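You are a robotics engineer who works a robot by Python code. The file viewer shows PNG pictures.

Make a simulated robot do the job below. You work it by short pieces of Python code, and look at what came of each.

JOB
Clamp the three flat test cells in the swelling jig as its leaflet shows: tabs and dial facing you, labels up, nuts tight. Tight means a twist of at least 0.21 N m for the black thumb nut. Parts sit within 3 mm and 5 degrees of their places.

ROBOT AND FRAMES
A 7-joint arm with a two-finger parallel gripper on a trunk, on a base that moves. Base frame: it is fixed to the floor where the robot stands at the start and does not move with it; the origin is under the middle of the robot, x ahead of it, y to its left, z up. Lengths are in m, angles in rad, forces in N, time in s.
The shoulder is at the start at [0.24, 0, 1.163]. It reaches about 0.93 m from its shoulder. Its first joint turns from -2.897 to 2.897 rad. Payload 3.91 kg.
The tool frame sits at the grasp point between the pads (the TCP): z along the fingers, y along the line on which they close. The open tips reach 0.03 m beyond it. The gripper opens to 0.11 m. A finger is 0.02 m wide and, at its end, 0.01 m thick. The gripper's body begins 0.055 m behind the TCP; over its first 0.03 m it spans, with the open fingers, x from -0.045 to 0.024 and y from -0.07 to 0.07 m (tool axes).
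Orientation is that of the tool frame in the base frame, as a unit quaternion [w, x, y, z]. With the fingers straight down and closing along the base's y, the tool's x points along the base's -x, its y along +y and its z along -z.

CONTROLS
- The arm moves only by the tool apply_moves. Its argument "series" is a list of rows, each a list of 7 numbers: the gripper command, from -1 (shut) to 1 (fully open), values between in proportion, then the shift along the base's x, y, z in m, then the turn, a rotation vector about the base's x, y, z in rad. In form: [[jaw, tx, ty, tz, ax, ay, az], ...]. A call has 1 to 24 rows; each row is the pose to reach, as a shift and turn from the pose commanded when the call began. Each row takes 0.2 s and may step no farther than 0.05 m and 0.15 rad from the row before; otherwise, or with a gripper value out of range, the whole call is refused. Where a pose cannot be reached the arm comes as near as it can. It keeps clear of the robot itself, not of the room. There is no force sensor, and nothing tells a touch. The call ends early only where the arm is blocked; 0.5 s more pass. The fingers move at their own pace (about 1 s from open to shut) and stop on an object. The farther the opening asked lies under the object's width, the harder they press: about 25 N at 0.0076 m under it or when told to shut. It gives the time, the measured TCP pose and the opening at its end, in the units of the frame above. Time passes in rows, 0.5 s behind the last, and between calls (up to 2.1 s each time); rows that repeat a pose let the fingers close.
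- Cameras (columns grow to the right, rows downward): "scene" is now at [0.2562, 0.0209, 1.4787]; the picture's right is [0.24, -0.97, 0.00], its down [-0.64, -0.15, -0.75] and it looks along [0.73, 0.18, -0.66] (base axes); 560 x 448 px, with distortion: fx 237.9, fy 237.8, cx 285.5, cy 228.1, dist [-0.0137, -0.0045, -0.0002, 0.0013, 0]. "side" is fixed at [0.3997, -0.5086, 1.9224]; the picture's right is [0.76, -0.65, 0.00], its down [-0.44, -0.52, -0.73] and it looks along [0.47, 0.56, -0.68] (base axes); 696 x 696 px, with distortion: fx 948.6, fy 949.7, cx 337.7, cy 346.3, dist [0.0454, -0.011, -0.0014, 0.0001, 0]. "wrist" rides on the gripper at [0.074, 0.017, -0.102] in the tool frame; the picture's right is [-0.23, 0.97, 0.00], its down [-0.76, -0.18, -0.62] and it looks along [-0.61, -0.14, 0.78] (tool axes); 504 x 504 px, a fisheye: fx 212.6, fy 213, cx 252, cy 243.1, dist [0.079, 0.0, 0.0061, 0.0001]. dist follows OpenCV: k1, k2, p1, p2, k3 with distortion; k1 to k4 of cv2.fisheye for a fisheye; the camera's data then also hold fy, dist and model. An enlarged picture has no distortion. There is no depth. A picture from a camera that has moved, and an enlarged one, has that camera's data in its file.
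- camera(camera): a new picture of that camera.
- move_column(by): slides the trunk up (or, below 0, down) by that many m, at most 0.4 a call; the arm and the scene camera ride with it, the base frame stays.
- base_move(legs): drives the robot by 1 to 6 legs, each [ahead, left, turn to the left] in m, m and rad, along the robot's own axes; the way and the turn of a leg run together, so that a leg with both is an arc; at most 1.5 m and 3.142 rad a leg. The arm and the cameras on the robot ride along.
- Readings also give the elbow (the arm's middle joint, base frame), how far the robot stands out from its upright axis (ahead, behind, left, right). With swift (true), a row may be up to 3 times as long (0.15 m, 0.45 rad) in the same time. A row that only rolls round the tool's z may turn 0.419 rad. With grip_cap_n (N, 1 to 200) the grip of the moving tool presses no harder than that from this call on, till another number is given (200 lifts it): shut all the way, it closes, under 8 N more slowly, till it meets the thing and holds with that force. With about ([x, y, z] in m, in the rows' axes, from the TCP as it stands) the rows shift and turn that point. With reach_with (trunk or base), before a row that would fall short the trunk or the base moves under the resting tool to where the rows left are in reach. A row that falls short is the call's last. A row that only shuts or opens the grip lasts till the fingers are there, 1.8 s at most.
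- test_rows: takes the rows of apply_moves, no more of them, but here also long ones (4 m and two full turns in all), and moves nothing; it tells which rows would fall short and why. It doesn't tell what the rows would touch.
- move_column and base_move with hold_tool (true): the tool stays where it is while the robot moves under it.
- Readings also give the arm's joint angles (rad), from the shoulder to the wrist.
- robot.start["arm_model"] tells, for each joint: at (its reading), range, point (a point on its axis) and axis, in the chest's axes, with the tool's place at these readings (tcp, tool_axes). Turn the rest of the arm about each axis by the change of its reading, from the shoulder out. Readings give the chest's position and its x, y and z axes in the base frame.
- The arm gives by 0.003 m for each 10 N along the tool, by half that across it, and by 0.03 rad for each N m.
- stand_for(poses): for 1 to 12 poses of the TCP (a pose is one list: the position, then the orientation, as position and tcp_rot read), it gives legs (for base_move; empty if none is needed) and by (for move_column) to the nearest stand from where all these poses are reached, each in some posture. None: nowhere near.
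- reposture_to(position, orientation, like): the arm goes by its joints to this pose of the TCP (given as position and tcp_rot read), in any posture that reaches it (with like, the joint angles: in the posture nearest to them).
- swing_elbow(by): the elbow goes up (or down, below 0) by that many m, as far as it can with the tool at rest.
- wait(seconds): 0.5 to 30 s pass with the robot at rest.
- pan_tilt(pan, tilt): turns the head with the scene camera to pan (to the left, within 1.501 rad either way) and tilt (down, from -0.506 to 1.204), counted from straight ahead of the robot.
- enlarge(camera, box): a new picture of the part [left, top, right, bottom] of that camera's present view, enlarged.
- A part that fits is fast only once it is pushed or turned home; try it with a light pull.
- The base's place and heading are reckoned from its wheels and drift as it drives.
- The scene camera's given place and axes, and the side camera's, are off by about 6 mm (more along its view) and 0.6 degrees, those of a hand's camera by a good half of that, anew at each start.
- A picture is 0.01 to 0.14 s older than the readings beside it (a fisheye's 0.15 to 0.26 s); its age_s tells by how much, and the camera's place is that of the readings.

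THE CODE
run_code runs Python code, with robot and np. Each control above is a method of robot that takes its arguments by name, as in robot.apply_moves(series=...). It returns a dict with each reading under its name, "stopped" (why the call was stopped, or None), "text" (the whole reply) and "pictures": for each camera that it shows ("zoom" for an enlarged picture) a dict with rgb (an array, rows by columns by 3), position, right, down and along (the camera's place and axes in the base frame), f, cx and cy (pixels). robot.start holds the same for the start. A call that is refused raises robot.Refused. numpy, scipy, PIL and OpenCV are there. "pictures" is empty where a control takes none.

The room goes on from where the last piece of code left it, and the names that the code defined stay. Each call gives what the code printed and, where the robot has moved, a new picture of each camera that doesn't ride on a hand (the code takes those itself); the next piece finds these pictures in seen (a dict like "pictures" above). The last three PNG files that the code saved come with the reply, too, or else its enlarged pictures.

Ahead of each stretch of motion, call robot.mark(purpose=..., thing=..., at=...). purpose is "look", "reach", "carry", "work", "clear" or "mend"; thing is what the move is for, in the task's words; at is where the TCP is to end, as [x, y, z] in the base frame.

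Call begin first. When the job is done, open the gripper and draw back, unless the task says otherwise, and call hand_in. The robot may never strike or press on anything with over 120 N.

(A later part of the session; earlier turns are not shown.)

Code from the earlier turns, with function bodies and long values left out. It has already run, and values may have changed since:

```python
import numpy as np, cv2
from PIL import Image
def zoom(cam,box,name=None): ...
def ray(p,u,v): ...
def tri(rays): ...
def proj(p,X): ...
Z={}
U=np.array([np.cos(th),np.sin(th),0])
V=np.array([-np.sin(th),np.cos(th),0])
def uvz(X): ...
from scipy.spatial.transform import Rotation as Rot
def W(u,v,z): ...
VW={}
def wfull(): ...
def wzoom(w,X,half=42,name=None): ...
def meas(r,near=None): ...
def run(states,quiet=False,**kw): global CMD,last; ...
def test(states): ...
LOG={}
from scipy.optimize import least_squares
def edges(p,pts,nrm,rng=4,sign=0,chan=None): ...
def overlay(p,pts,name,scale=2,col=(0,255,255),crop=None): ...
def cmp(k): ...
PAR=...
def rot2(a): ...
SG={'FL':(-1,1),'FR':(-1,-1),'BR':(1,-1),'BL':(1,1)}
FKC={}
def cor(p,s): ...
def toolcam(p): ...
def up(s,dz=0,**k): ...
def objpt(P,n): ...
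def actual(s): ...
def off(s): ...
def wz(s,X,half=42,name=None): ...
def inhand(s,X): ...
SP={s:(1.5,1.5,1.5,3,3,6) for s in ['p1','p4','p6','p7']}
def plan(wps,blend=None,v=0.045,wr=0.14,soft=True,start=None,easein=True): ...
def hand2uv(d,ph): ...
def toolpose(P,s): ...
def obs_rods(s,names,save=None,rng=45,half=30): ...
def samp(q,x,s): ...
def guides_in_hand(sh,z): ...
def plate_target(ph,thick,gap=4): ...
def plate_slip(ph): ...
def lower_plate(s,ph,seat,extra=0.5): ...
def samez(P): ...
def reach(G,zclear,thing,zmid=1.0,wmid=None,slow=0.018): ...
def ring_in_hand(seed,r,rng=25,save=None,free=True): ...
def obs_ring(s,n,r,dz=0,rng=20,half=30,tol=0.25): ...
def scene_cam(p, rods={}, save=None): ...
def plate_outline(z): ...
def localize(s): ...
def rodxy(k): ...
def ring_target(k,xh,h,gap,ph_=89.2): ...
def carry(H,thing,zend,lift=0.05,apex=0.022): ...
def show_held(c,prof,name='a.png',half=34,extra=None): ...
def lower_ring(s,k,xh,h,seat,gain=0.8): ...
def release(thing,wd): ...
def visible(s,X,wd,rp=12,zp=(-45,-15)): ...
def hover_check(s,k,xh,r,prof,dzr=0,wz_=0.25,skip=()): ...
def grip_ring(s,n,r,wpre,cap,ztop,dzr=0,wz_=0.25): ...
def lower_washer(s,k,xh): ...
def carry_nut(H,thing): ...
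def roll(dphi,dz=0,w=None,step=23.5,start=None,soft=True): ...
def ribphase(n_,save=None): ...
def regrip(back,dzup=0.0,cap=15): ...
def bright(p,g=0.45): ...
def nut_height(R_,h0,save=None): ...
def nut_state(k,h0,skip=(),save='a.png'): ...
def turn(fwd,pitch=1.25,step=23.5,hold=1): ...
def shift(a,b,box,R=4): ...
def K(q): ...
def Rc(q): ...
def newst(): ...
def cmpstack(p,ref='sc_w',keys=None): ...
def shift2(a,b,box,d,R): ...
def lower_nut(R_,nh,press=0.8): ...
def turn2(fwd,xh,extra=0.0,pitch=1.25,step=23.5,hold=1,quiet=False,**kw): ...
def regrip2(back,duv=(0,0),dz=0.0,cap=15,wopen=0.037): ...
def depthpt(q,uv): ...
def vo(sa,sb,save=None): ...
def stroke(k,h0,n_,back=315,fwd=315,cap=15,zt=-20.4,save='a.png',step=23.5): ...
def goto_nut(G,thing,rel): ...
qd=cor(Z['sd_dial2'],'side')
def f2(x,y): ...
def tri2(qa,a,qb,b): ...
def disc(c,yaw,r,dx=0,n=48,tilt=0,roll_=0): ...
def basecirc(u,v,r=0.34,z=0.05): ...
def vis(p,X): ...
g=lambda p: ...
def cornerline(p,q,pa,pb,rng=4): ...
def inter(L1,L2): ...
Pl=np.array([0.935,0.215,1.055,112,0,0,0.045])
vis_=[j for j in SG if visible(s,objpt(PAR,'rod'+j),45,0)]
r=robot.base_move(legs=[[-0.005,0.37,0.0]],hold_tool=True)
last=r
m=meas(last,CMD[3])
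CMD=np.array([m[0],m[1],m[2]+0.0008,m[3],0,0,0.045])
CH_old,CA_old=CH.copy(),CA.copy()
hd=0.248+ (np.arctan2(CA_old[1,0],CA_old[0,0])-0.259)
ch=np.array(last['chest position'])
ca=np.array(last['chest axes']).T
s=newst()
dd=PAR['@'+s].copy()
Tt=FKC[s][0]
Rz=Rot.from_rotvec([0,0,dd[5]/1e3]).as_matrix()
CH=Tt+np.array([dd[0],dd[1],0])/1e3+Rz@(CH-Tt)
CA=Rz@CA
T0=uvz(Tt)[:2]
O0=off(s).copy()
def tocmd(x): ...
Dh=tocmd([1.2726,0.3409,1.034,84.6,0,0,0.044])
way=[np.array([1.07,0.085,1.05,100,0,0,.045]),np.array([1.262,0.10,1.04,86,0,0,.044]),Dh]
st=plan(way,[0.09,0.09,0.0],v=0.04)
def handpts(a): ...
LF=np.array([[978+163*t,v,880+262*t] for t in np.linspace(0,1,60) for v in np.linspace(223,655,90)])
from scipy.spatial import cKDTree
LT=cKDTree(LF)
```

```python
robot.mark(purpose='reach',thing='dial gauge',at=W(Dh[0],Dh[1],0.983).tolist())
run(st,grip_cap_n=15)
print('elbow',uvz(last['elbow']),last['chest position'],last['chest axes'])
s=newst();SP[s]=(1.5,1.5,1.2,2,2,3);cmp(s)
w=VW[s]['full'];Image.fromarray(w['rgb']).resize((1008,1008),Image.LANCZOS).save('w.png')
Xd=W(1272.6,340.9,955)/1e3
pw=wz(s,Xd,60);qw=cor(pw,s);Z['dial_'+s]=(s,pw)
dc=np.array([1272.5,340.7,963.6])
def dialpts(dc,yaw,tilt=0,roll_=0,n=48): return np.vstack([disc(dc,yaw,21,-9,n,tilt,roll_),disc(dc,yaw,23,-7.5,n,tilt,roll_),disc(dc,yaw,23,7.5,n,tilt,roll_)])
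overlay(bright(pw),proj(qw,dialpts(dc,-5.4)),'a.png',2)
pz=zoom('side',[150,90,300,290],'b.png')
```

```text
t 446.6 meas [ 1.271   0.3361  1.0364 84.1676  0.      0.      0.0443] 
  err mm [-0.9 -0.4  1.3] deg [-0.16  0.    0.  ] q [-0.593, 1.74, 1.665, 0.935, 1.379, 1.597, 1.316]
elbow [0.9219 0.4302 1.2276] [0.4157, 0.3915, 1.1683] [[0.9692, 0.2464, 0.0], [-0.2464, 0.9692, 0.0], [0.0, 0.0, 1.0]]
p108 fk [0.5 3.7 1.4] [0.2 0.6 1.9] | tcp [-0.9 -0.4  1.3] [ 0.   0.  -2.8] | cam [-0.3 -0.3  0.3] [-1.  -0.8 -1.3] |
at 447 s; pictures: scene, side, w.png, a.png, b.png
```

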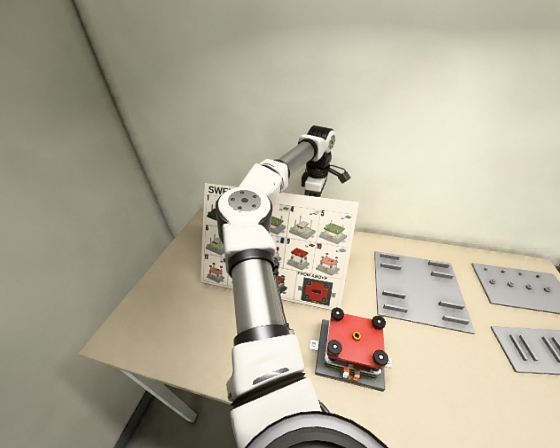

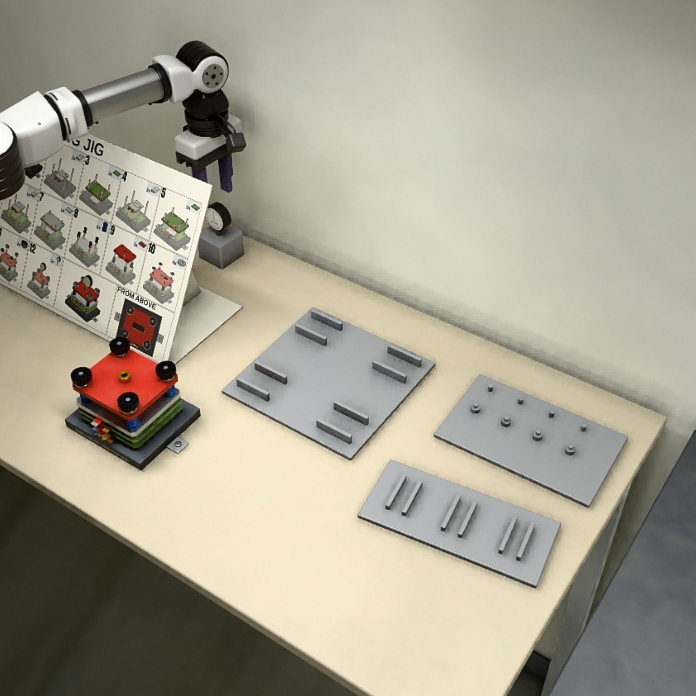

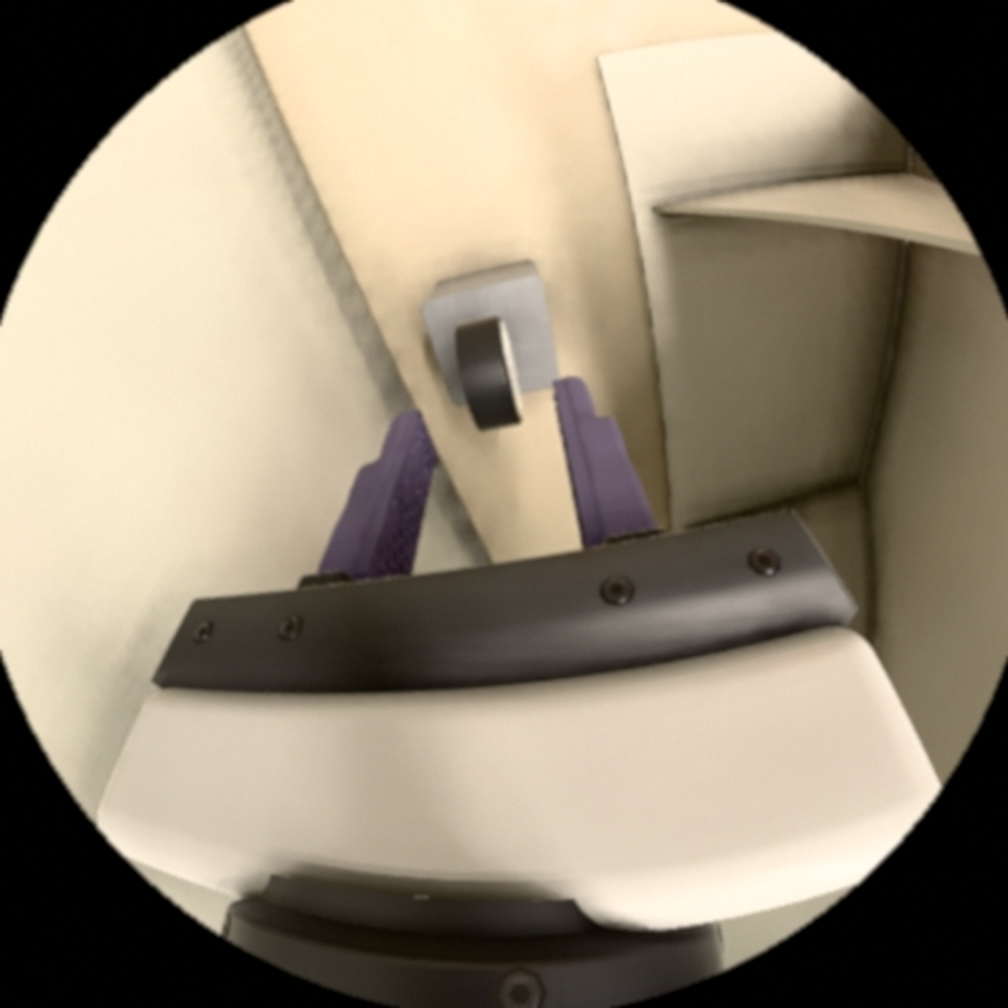

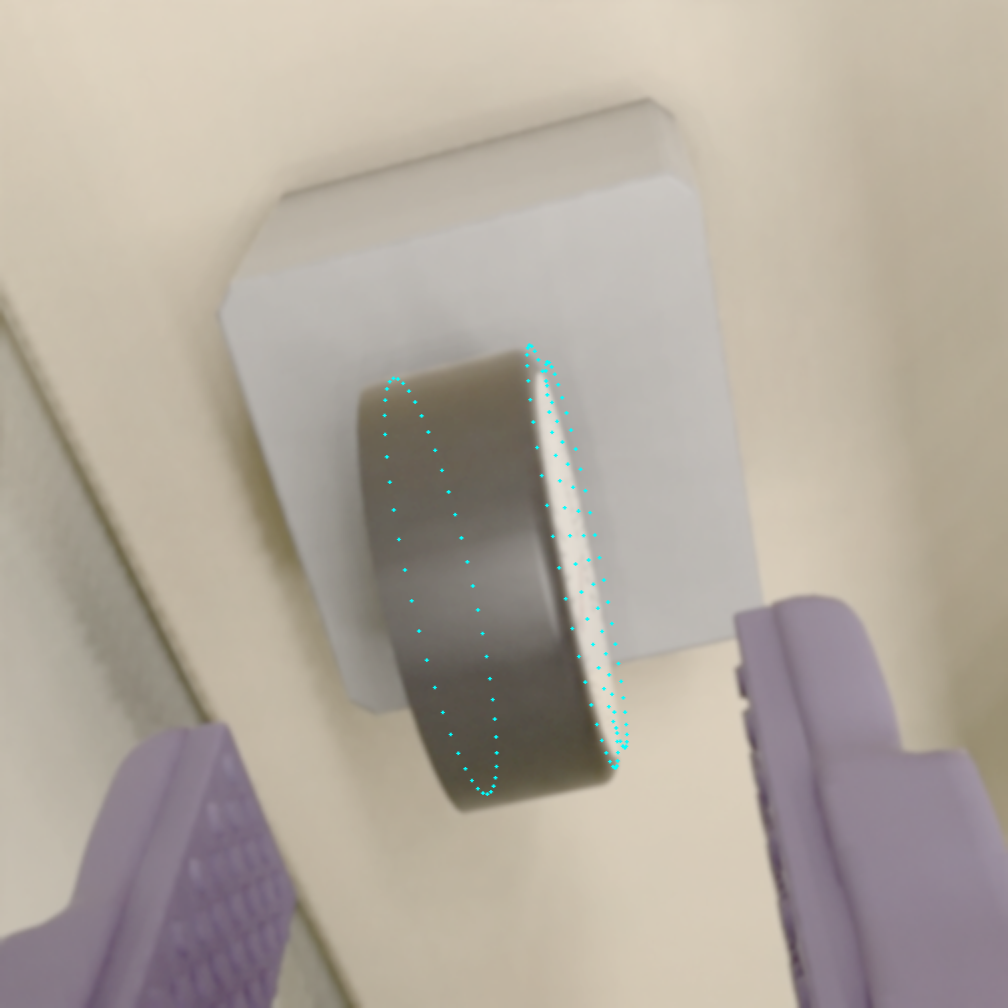

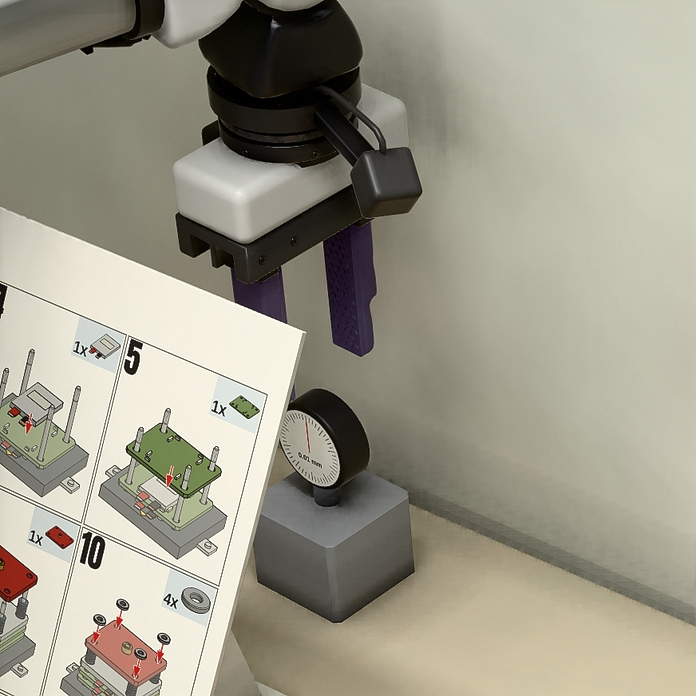

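```python
from scipy.spatial import ConvexHull
def dial_local(R,t,n=120,fil=1.5):
    a=np.linspace(0,2*np.pi,n,endpoint=False);L=[]
    for sg in(-1,1):
        for b in (0,0.4,0.8,1.2,1.57):
            r=R-fil+fil*np.cos(b);x=sg*(t/2-fil+fil*np.sin(b));L.append(np.stack([x+0*a,r*np.cos(a),r*np.sin(a)],1))
    return np.vstack(L)
def place(L,x,frame='uv'):
    R=Rot.from_euler('ZYX',[x[3],x[4],x[5]],degrees=True).as_matrix();P=L@R.T+x[:3]
    return (P[:,:1]*U+P[:,1:2]*V+P[:,2:]*np.array([0,0,1]))/1e3 if frame=='uv' else P/1e3
def hullpts(q,X,n=90):
    P=proj(q,X);h=P[ConvexHull(P).vertices];h=np.vstack([h,h[:1]]);sl=np.r_[0,np.cumsum(np.linalg.norm(np.diff(h,axis=0),axis=1))];ss=np.linspace(0,sl[-1],n,endpoint=False)
    pts=np.stack([np.interp(ss,sl,h[:,k]) for k in(0,1)],1);i=np.searchsorted(sl,ss,side='right')-1;tg=h[i+1]-h[i];tg/=np.linalg.norm(tg,axis=1)[:,None]
    nn=np.stack([tg[:,1],-tg[:,0]],1);nn*=np.sign(((pts-pts.mean(0))*nn).sum(1))[:,None];return pts,nn
def facering(t,n=80): a=np.linspace(0,2*np.pi,n,endpoint=False);return np.stack([-t/2-0.05+0*a,21*np.cos(a),21*np.sin(a)],1)
def fitdial(views,x0,R=23.0,t=18.0,freeRt=False,frame='uv',sig=(3,3,3,2,.3,.3),rngs=(14,8,4,2,2)):
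    x=np.r_[x0,R,t].astype(float);xi=x.copy()
    for rng in rngs:
        E=[]
        for q,mask,useface in views:
            pts,nn=hullpts(q,place(dial_local(x[6],x[7]),x,frame));e,g=edges(q,pts,nn,rng,sign=1);wt=np.minimum(g/6,1)*mask(e);E.append((q,0,e,nn,wt))
            if useface:
                pts,nn=hullpts(q,place(facering(x[7]),x,frame),60);e,g=edges(q,pts,nn,min(rng,4),sign=-1);wt=np.minimum(g/25,1)*mask(e);E.append((q,1,e,nn,wt))
        def f(y):
            out=[]
            for q,k,e,nn,wt in E:
                P=proj(q,place(facering(y[7]) if k else dial_local(y[6],y[7]),y,frame));out.append(wt*((P@nn.T).max(0)-(e*nn).sum(1)))
            return np.r_[np.concatenate(out),(y-xi)/np.r_[sig,[1,1] if freeRt else [.01,.01]]*0.5]
        r=least_squares(f,x,loss='cauchy',f_scale=0.6);x=r.x
    print('dial',np.round(x,2),'res',np.median(np.abs(r.fun[np.abs(r.fun)>0])).round(2));return x
allm=lambda e:np.ones(len(e))
sidem=lambda e:((e[:,0]>262)&~((e[:,1]>285)&(e[:,0]>295)))*1.0
xd=fitdial([(qw,allm,False),(qd,sidem,True)],[1274,341,963.6,-5.4,0,0],freeRt=True)
a=overlay(bright(pw),np.vstack([hullpts(qw,place(dial_local(xd[6],xd[7]),xd))[0],proj(qw,place(facering(xd[7]),xd))]),None,1.6)
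b=overlay(qd,np.vstack([hullpts(qd,place(dial_local(xd[6],xd[7]),xd))[0],proj(qd,place(facering(xd[7]),xd))]),None,806/696)
Image.fromarray(np.hstack([a[:805],b[:805]])).save('a.png')
print('in hand',inhand(s,W(*xd[:3])/1e3),'actual',actual(s))
xw=fitdial([(qw,allm,False)],xd[:6],xd[6],xd[7])
```

```text
dial [1275.97  342.03  962.23   -7.43   -3.44    0.04   23.8    18.19] res 0.39
in hand [  2.2257  -3.455  -73.8972] actual [ 1.2724  0.3401  1.0361 84.4362  0.0124  0.0369  0.    ]
dial [1275.87  341.84  962.7    -7.31   -3.61    0.05   23.8    18.19] res 0.37
at 447 s; pictures: a.png
```

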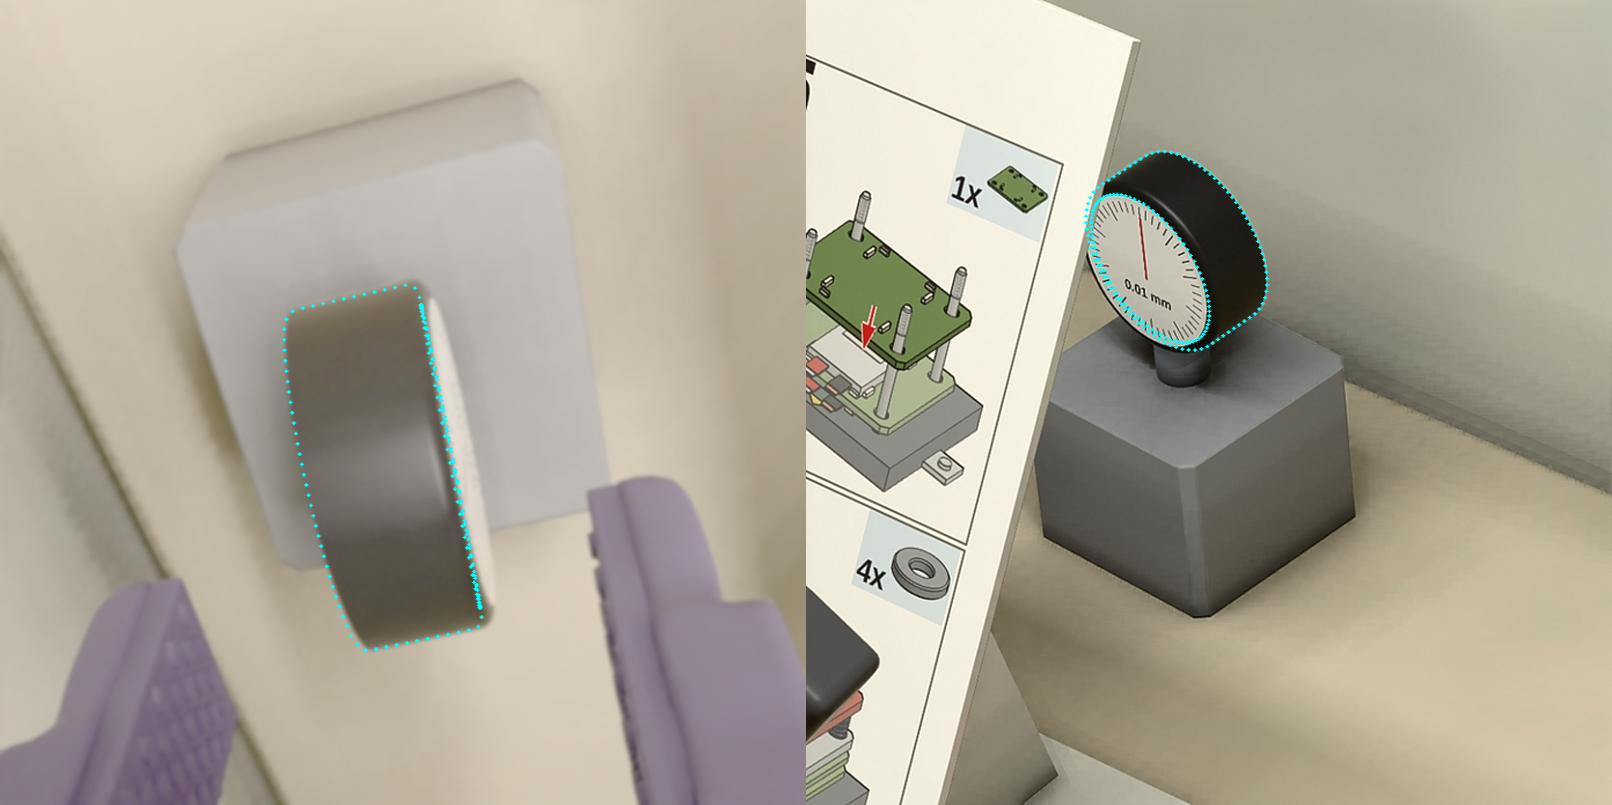

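```python
def fitdial(views,x0,R=24.0,t=20.0,freeRt=False,frame='uv',sig=(3,3,3,2,.3,.3),rngs=(14,8,4,2,2)):
    x=np.r_[x0,R,t].astype(float);xi=x.copy()
    for rng in rngs:
        E=[]
        for q,mask,useface in views:
            pts,nn=hullpts(q,place(dial_local(x[6],x[7]),x,frame));e,g=edges(q,pts,nn,rng,sign=1);wt=np.minimum(g/6,1)*mask(e,nn,0);E.append((q,0,e,nn,wt))
            if useface:
                pts,nn=hullpts(q,place(facering(x[7]),x,frame),60);e,g=edges(q,pts,nn,min(rng,8),sign=-1);wt=np.minimum(g/12,1)*mask(e,nn,1);E.append((q,1,e,nn,wt))
        def f(y):
            out=[]
            for q,k,e,nn,wt in E:
                P=proj(q,place(facering(y[7]) if k else dial_local(y[6],y[7]),y,frame));out.append(wt*((P@nn.T).max(0)-(e*nn).sum(1)))
            return np.r_[np.concatenate(out),(y-xi)/np.r_[sig,[1,1] if freeRt else [.01,.01]]*0.5]
        r=least_squares(f,x,loss='cauchy',f_scale=0.6);x=r.x
    print('dial',np.round(x,2),'res',np.median(np.abs(r.fun[np.abs(r.fun)>0])).round(2));return x
wm=lambda e,n,k:((n[:,0]<0.5)|(k==1))*1.0
sidem=lambda e,n,k:((e[:,0]>262)&~((e[:,1]>285)&(e[:,0]>295)&(k==0)))*1.0
xd=fitdial([(qw,wm,True),(qd,sidem,True)],[1274.3,341.5,962.6,-5.4,0,0],freeRt=True,rngs=(8,4,2,2))
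def showdial(p,q,x,frame='uv',sc=1.6): return overlay(p,np.vstack([hullpts(q,place(dial_local(x[6],x[7]),x,frame))[0],proj(q,place(facering(x[7],50),x,frame))]),None,sc)
Image.fromarray(np.hstack([showdial(bright(pw),qw,xd)[:805],showdial(qd,qd,xd,sc=806/696)[:805]])).save('a.png')
print('in hand',inhand(s,W(*xd[:3])/1e3),'actual',actual(s))
xw=fitdial([(qw,wm,True)],xd[:6],xd[6],xd[7],rngs=(3,2))
```

```text
dial [1274.39  342.09  962.25   -5.26    0.19   -0.07   23.91   18.77] res 0.3
in hand [  2.134   -1.8721 -73.875 ] actual [ 1.2724  0.3401  1.0361 84.4362  0.0124  0.0369  0.    ]
dial [1274.42  342.25  961.98   -5.35    0.29   -0.07   23.91   18.76] res 0.19
at 447 s; pictures: a.png
```

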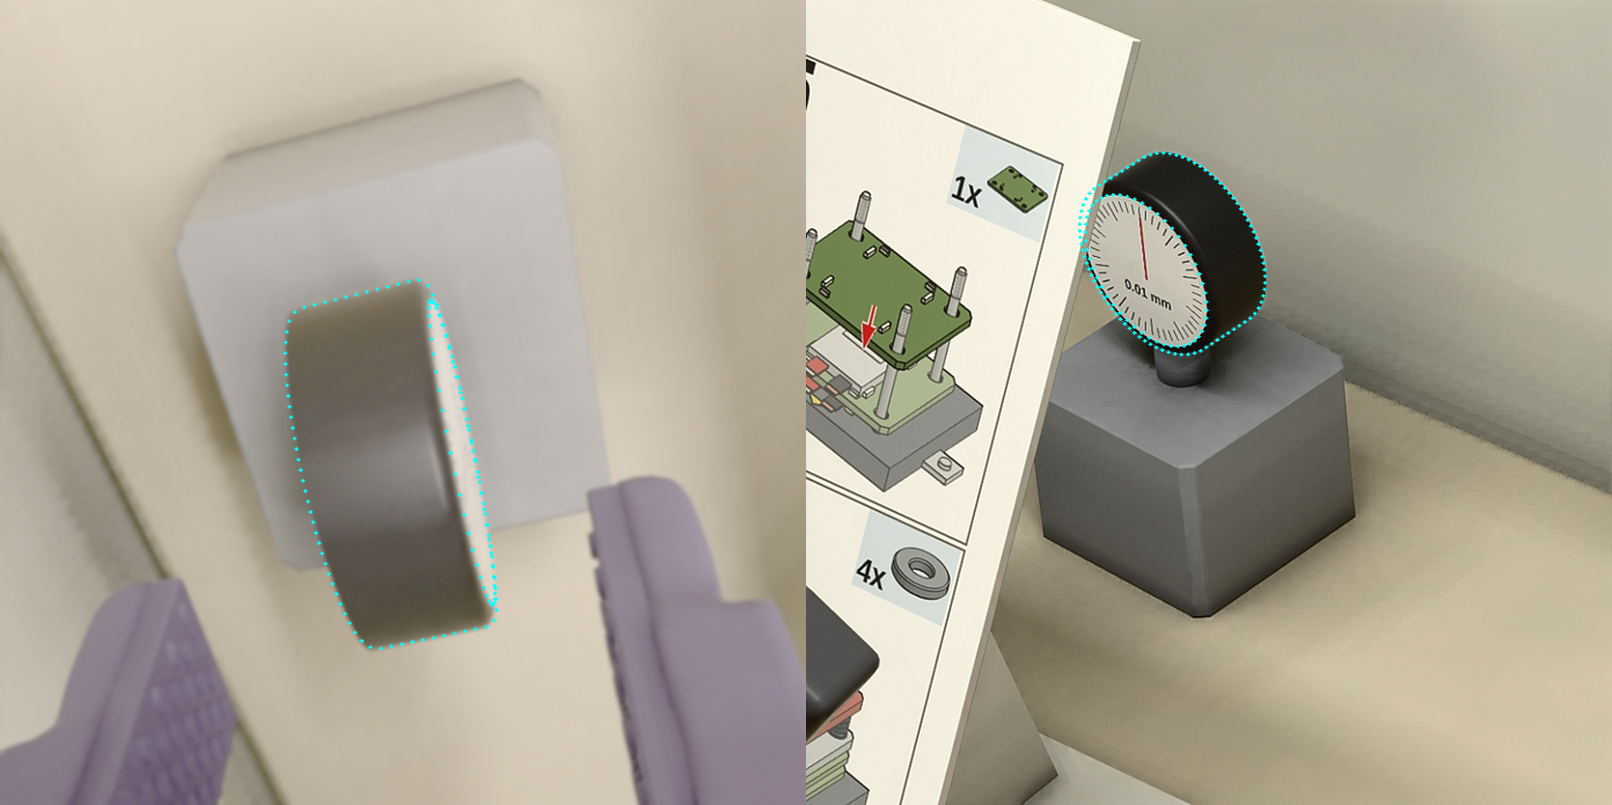

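```python
xh_d=inhand(s,W(*xd[:3])/1e3)
r=robot.swing_elbow(by=0.06);last=r;print(r['text']);print('elbow',uvz(last['elbow']),meas(last,CMD[3]),CMD)
s=newst();SP[s]=(1.5,1.5,1.2,2,2,3);cmp(s)
pw=wz(s,Xd,60);qt=toolcam(pw)
# dial in the hand frame: its axis (local x) lies along the hand's -y
xt=fitdial([(qt,wm,True)],[*xh_d,-89.8,0,0],23.9,18.77,frame='hand',rngs=(10,6,3,2))
Image.fromarray(showdial(bright(pw),qt,xt,'hand')).save('a.png')
```

```text
time: 447.7
position: [1.1361, 0.6618, 1.0369]
tcp_rot: [-0.001, 0.764, -0.646, 0.0]
gripper_width: 0.0443
joint angles: [-0.518, 1.951, 2.129, 0.934, 0.929, 1.396, 1.405]
elbow: [0.7799, 0.6305, 1.2835]
trunk travel left (down, up): [-0.683, 0.0]
robot x, y, heading: [0.2794, 0.3539, 0.248]
stands out: [0.963, 0.34, 0.34, 0.34]
chest position: [0.4154, 0.3919, 1.1663]
chest axes: [[0.9692, 0.2464, 0.0001], [-0.2464, 0.9692, 0.0002], [-0.0001, -0.0002, 1.0]]
head pan, tilt: [0.237, 0.717]
elbow [0.9193 0.4008 1.2835] [ 1.2711  0.3363  1.0369 84.1676  0.0647 -0.0945  0.0443] [ 1.2718  0.3365  1.0351 84.33    0.      0.      0.044 ]
p109 fk [0.7 3.3 0.4] [1.9 0.3 1.9] | tcp [-0.8 -0.1  1.8] [ 1.1 -1.6 -2.8] | cam [-0.2 -0.1  0.9] [ 0.6 -0.9 -0.4] |
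dial [  2.55  -1.68 -74.84 -89.7    0.28   0.03  23.9   18.76] res 0.23
at 448 s; pictures: scene, side, a.png
```

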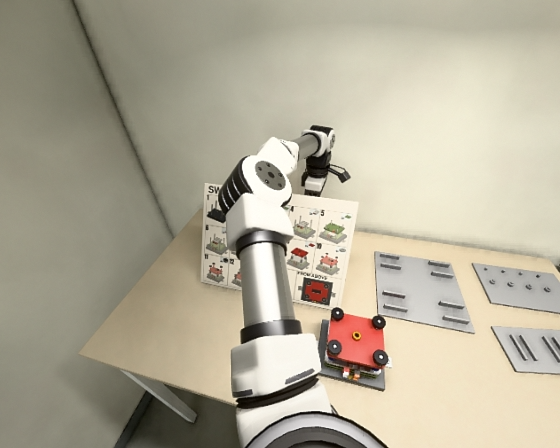

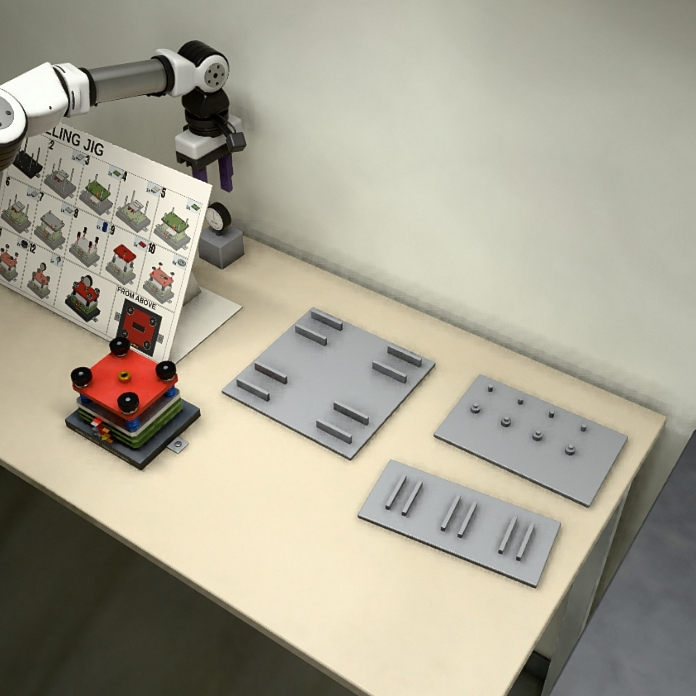

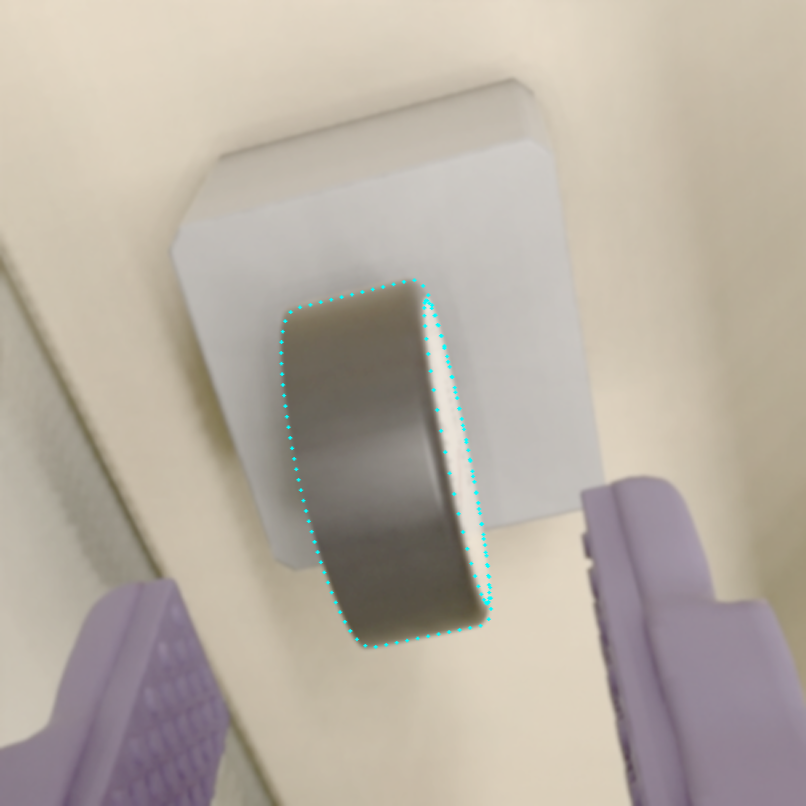

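```python
G=up(CMD,-0.054,w=0.034,ph=CMD[3]+0.2);G[:2]+=hand2uv(xt[:3],CMD[3])[:2]/1e3
robot.mark(purpose='reach',thing='dial gauge',at=W(*G[:3]).tolist())
run(plan([up(G,0.035,w=0.04),G],[0.01,0],v=0.016))
print('elbow',uvz(last['elbow']))
s=newst();SP[s]=(1.5,1.5,1.2,2,2,3);cmp(s)
print('predicted',inhand(s,W(*xd[:3])/1e3))
wt=toolcam(wfull());pw=wzoom(wt,np.array([0,0,-0.025]),80);qt=toolcam(pw)
wm2=lambda e,n,k:wm(e,n,k)
xt=fitdial([(qt,wm,True)],[*inhand(s,W(*xd[:3])/1e3),-89.8,0,0],23.9,18.77,frame='hand',rngs=(8,5,3,2))
Image.fromarray(showdial(bright(pw),qt,xt,'hand')).save('a.png')
pz=zoom('side',[90,80,290,280],'b.png')
```

```text
t 449.6 meas [ 1.2729  0.3378  0.9826 84.4166  0.      0.      0.0383] 
  err mm [-0.8 -1.   1.5] deg [-0.11  0.    0.  ] q [-0.518, 1.876, 2.147, 0.941, 0.969, 1.326, 1.391]
elbow [0.9252 0.4056 1.256 ]
p110 fk [1.2 3.6 1.9] [-0.2  0.6  4.4] | tcp [-0.8 -1.   1.5] [ 0.  0. -2.] | cam [1.  0.9 3.4] [-1.2  2.3  0.4] |
predicted [ -0.3876   0.5201 -21.0897]
dial [ -0.15   0.06 -21.64 -90.05   0.34   0.03  23.9   18.77] res 0.2
at 450 s; pictures: scene, side, a.png, b.png
```

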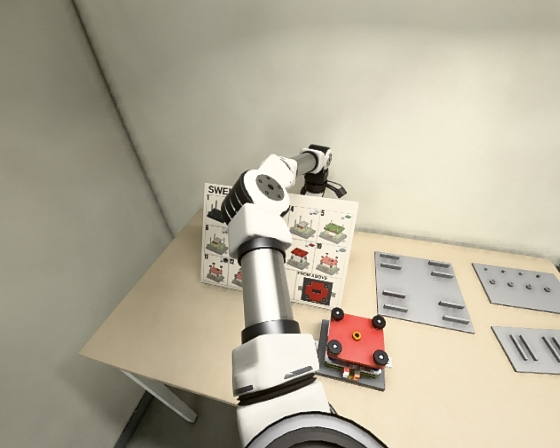

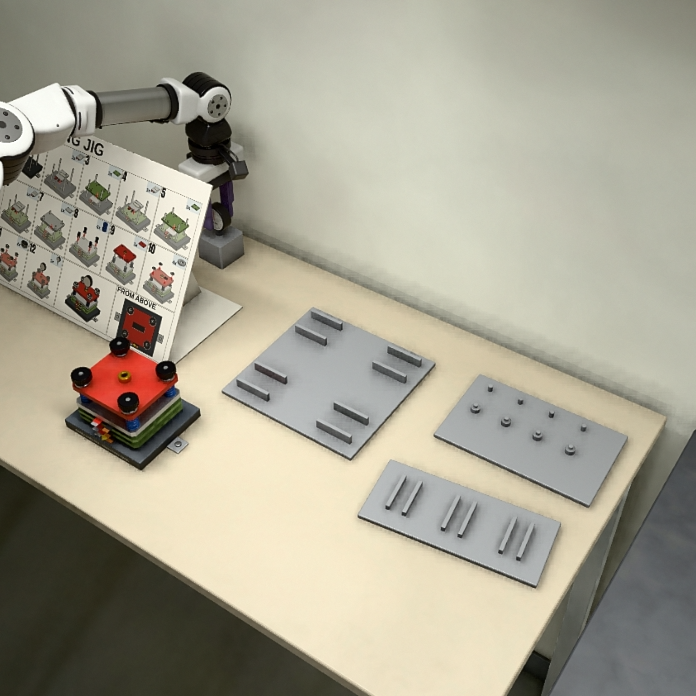

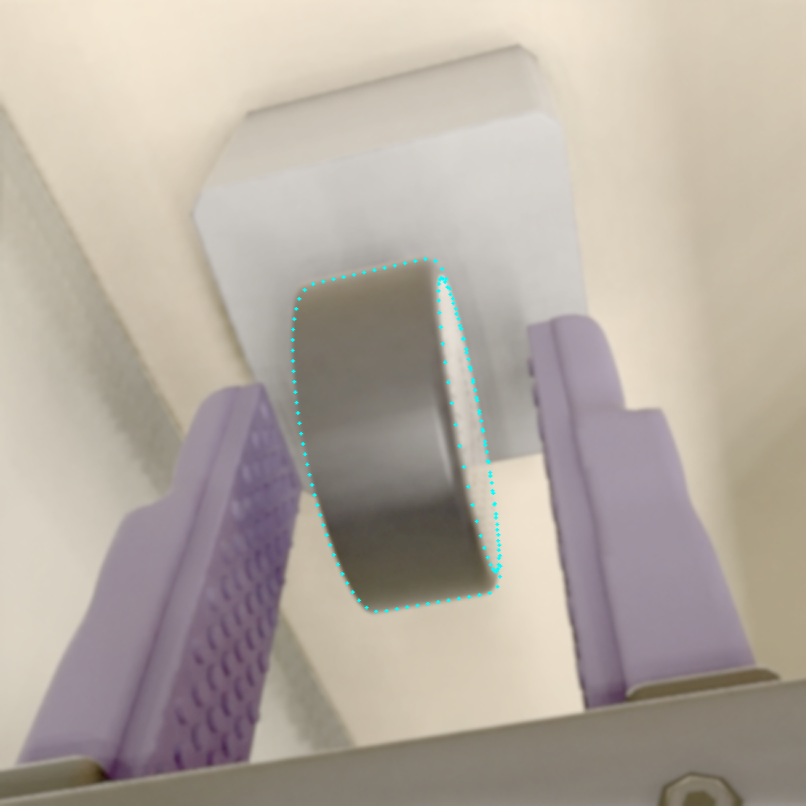

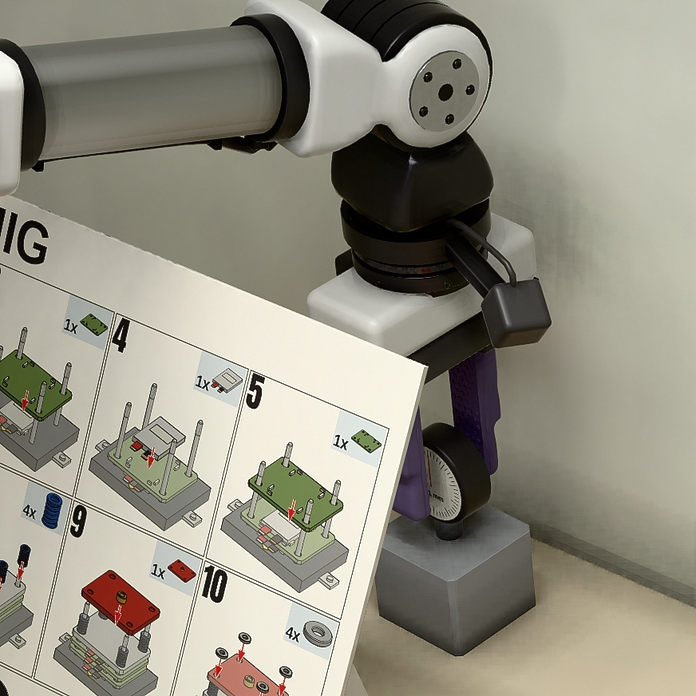

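```python
run([up(CMD,w=0.028),up(CMD,w=0)],grip_cap_n=20)
assert 0.015<last['gripper_width']<0.021
robot.mark(purpose='carry',thing='dial gauge',at=W(0.884,0.193,1.033).tolist())
run(plan([up(CMD,0.068)],v=0.016))
print('elbow',uvz(last['elbow']))
s=newst();SP[s]=(1.5,1.5,1.2,2,2,3);cmp(s)
wt=toolcam(wfull());pw=wzoom(wt,np.array([0,0,-0.045]),70);qt=toolcam(pw);Z['held']=pw
Image.fromarray(bright(pw)['rgb']).resize((1008,1008),Image.BICUBIC).save('a.png')
pz=zoom('side',[165,150,281,266],None);Z['sd_held']=pz;Image.fromarray(pz['rgb']).resize((1392,1392),Image.BICUBIC).save('b.png')
```

```text
t 450.9 meas [ 1.273   0.3378  0.9826 84.5781  0.065  -0.0943  0.0177] 
  err mm [-0.8 -1.1  1.5] deg [ 0.05  0.07 -0.09] q [-0.518, 1.876, 2.147, 0.941, 0.969, 1.325, 1.391]
t 452.6 meas [ 1.2754  0.3382  1.0513 84.4166  0.0649 -0.0944  0.0177] 
  err mm [ 1.6 -0.7  2.2] deg [-0.11  0.06 -0.09] q [-0.532, 1.92, 2.023, 0.897, 1.016, 1.464, 1.393]
elbow [0.9225 0.4055 1.276 ]
p111 fk [1.4 3.6 2.7] [-0.   0.7  4.6] | tcp [ 1.6 -0.7  2.2] [ 1.1 -1.6 -2. ] | cam [ 0.4 -0.9  2.2] [-1.   0.8  1.9] |
at 453 s; pictures: scene, side, a.png, b.png
```

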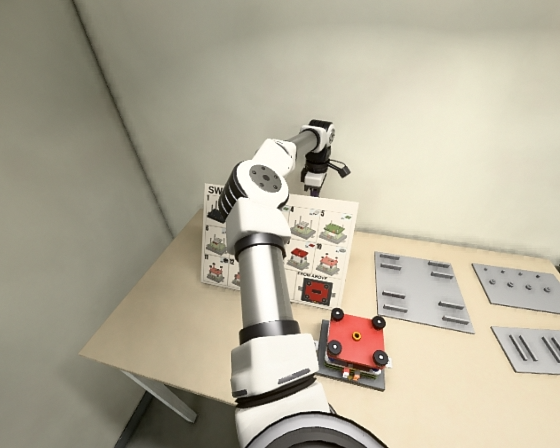

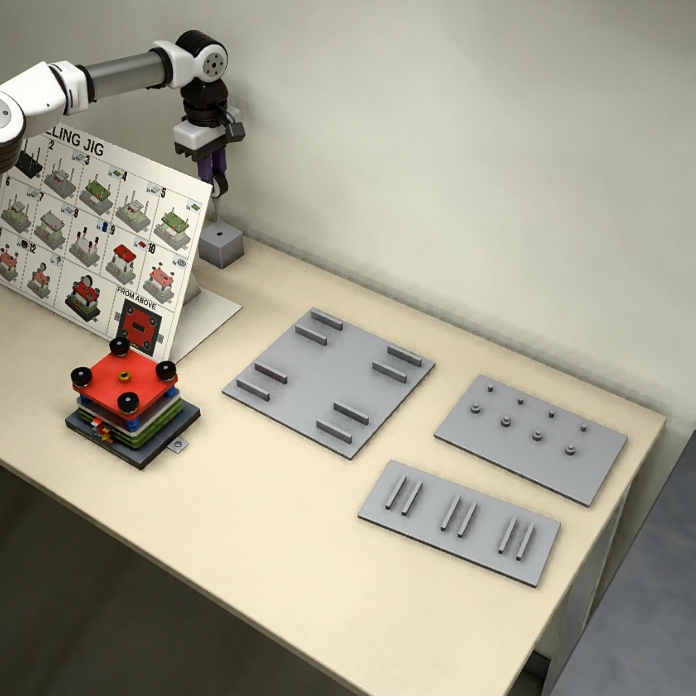

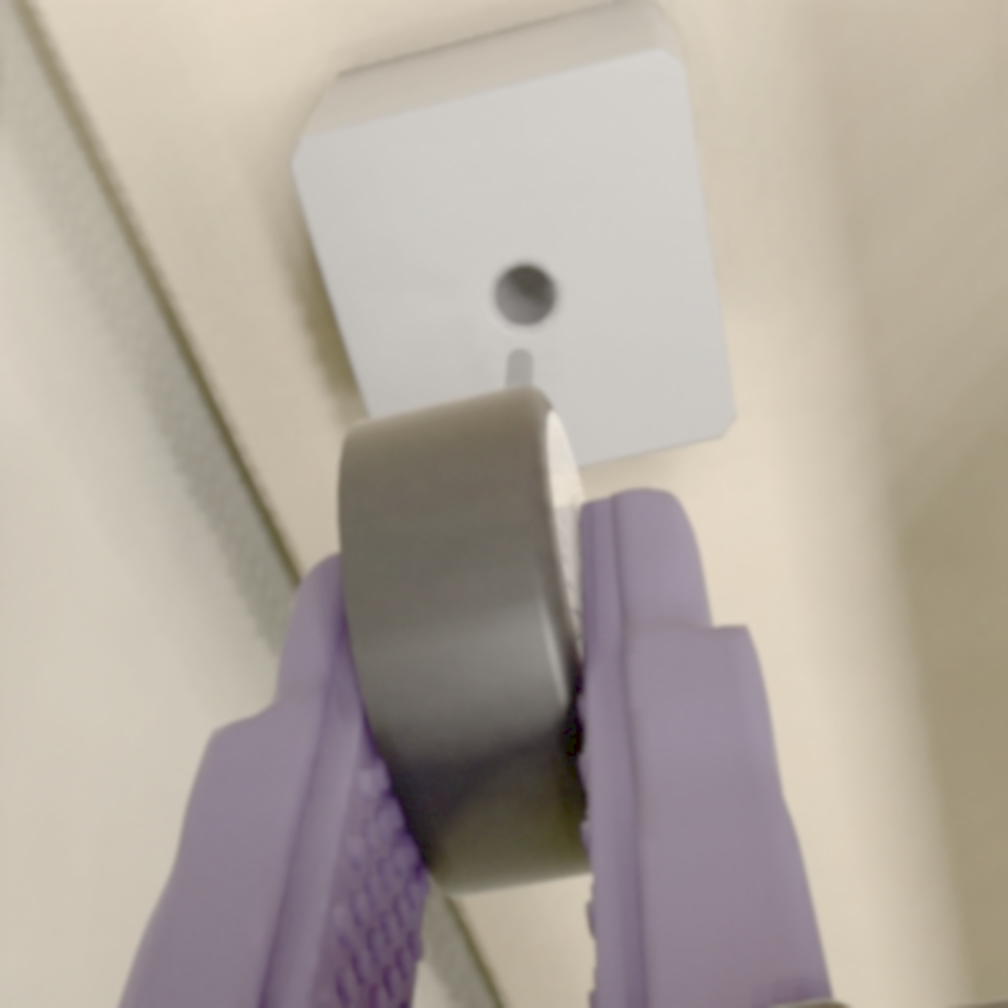

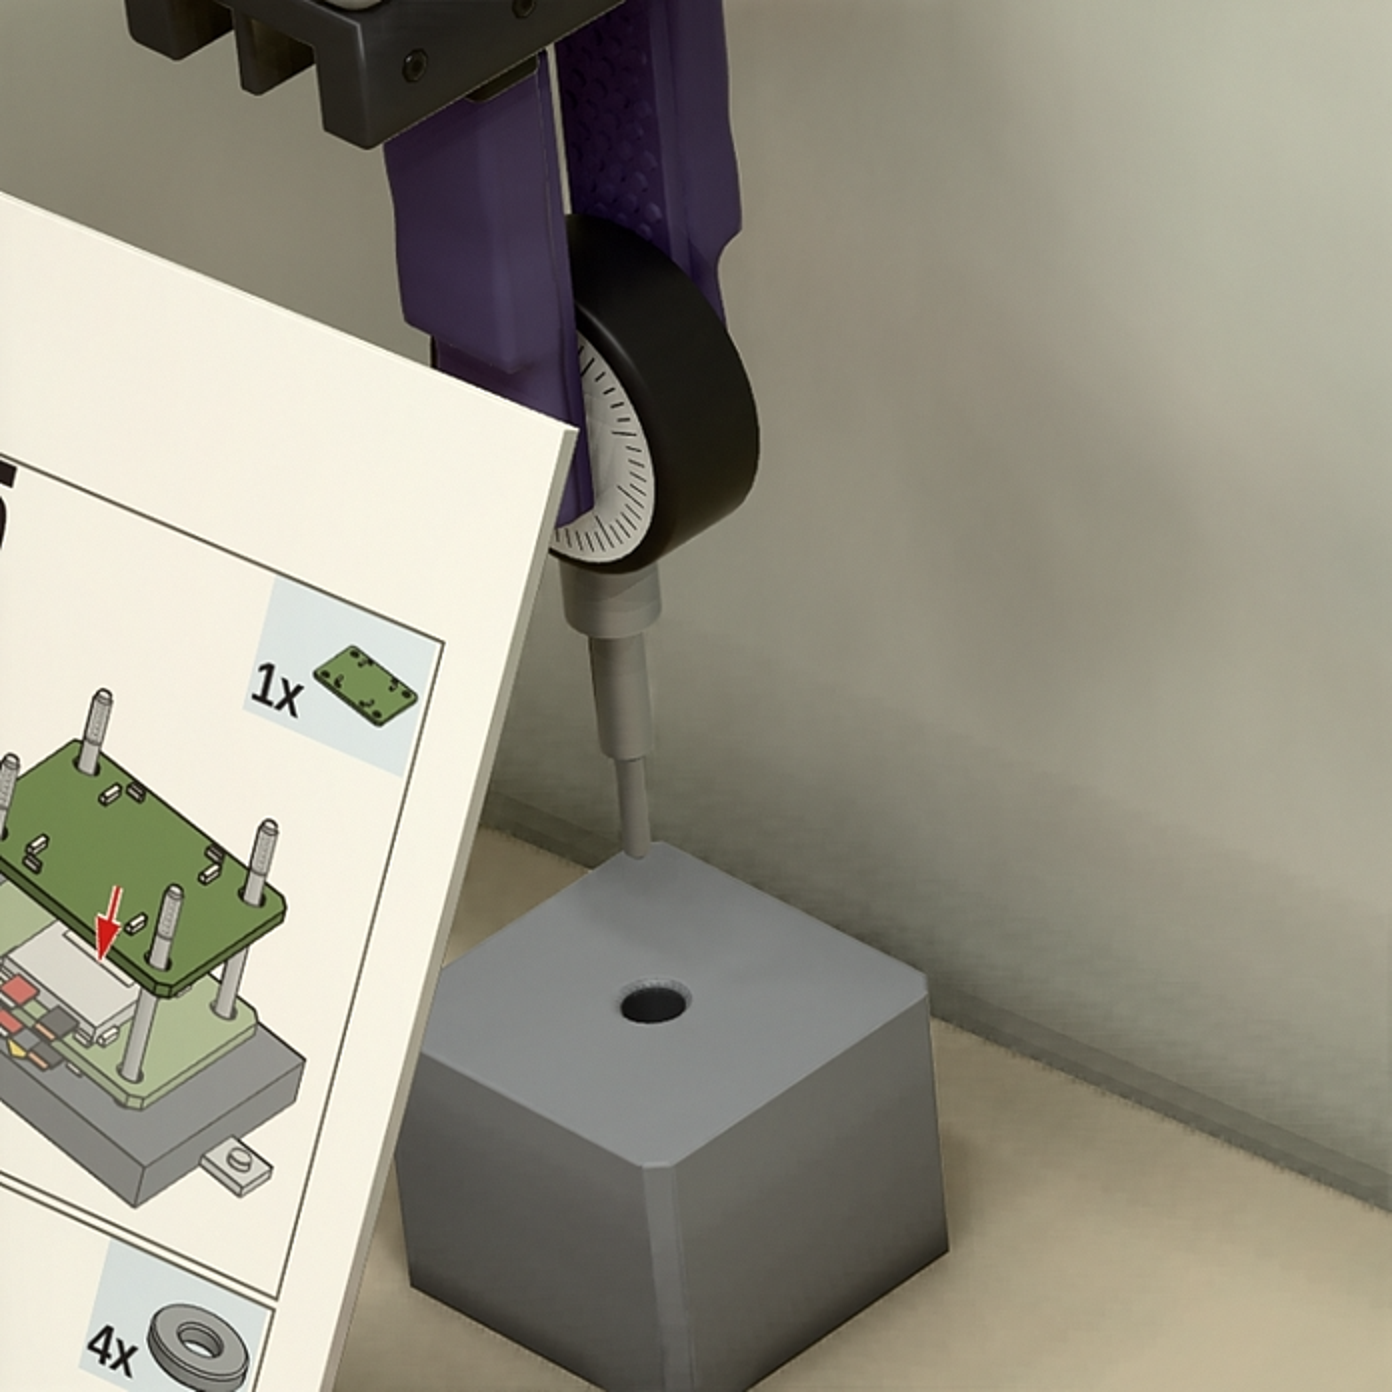

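```python
qz=cor(Z['sd_held'],'side');qw=cor(Z['held'],s)
Xt,e=tri2(qz,f2(637,846),qw,f2(519,361));print('tip ball centre in hand',inhand(s,Xt),e*1e3)
Xh,e=tri2(qz,f2(656,1000),qw,f2(526,293));print('hole',uvz(Xh)*1e3,inhand(s,Xh),e*1e3)
p_,R_t=toolpose(PAR,s)
def onaxis(q,px):
    o,d=ray(q,*px);X,err=tri([(o,d),(p_,np.array([0,0,1.]))]);return inhand(s,X),np.round(np.array(err)*2e3,2)
for nm_,px in [('collar foot',(613,611)),('stem end',(628,744)),('tip',(637,846))]: print(nm_,onaxis(qz,f2(*px)))
qt=toolcam(Z['held']);o,d=ray(qt,*f2(519,361))
for z in (-95,-97,-99): print(z,(o+d*(z/1e3-o[2])/d[2])*1e3)
wmh=lambda e,n,k:(((n[:,0]<0.5)&(k==0)&((e[:,1]<275)|((n[:,1]>0.8)&(e[:,0]>225)&(e[:,0]<285))))|((k==1)&(e[:,1]<245)))*1.0
xt=fitdial([(qt,wmh,True)],[0,0,-21.3,-90,0,0],23.9,18.77,frame='hand',rngs=(5,3,2),sig=(2,2,2,.5,.3,.3))
Image.fromarray(showdial(bright(Z['held']),qt,xt,'hand')).save('a.png')
Bh=tocmd([0.8847,0.1958,1.083,89.15,0,0,0]);print(Bh)
way=[np.array([1.262,0.10,1.07,85,0,0,0]),np.array([1.06,0.075,1.105,87,0,0,0]),up(Bh,z=1.112),Bh]
st=plan(way,[0.09,0.09,0.018,0.0],v=0.036);print(len(st))
for a in st: print(np.round(a[:4],3),int(LT.query(handpts(a))[0].min()))
test(st);test(way+[up(Bh,-0.055)])
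```

```text
tip ball centre in hand [ -0.3953   0.1551 -98.598 ] 0.832306254415906
hole [1274.0259  340.9641  926.7023] [  -1.5005    0.8932 -125.1849] 0.3555660947335076
collar foot (array([  0.0755,   0.0358, -57.8683]), array([0.21, 0.21]))
stem end (array([  0.0257,  -0.0373, -80.8779]), array([0.06, 0.06]))
tip (array([  0.1085,   0.0389, -98.7864]), array([0.3, 0.3]))
-95 [ -2.0196   0.2876 -95.    ]
-97 [ -1.309    0.0758 -97.    ]
-99 [ -0.5984  -0.136  -99.    ]
dial [ -0.58  -0.02 -21.   -88.98   0.14  -0.    23.9   18.77] res 0.15
[ 0.8833  0.1931  1.0841 88.88    0.      0.      0.    ]
21
[ 1.273  0.32   1.051 84.567] 75
[ 1.271  0.286  1.054 84.634] 74
[ 1.269  0.252  1.057 84.702] 72
[ 1.268  0.217  1.06  84.769] 76
[ 1.266  0.183  1.063 84.837] 77
[ 1.259  0.15   1.067 84.955] 74
[ 1.242  0.121  1.072 85.164] 74
[ 1.215  0.101  1.078 85.456] 77
[ 1.183  0.09   1.084 85.784] 83
[ 1.149  0.086  1.09  86.117] 96
[ 1.115  0.084  1.095 86.454] 102
[ 1.081  0.087  1.1   86.796] 95
[ 1.048  0.094  1.104 87.137] 94
[ 1.016  0.107  1.106 87.467] 99
[ 0.987  0.124  1.108 87.781] 109
[ 0.958  0.143  1.109 88.086] 114
[ 0.929  0.162  1.11  88.39 ] 125
[ 0.901  0.181  1.111 88.694] 143
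[ 0.884  0.193  1.099 88.877] 148
[ 0.883  0.193  1.085 88.88 ] 141
[ 0.883  0.193  1.084 88.88 ] 141
21 every row is in reach
5 every row is in reach
at 453 s; pictures: scene, side, a.png
```

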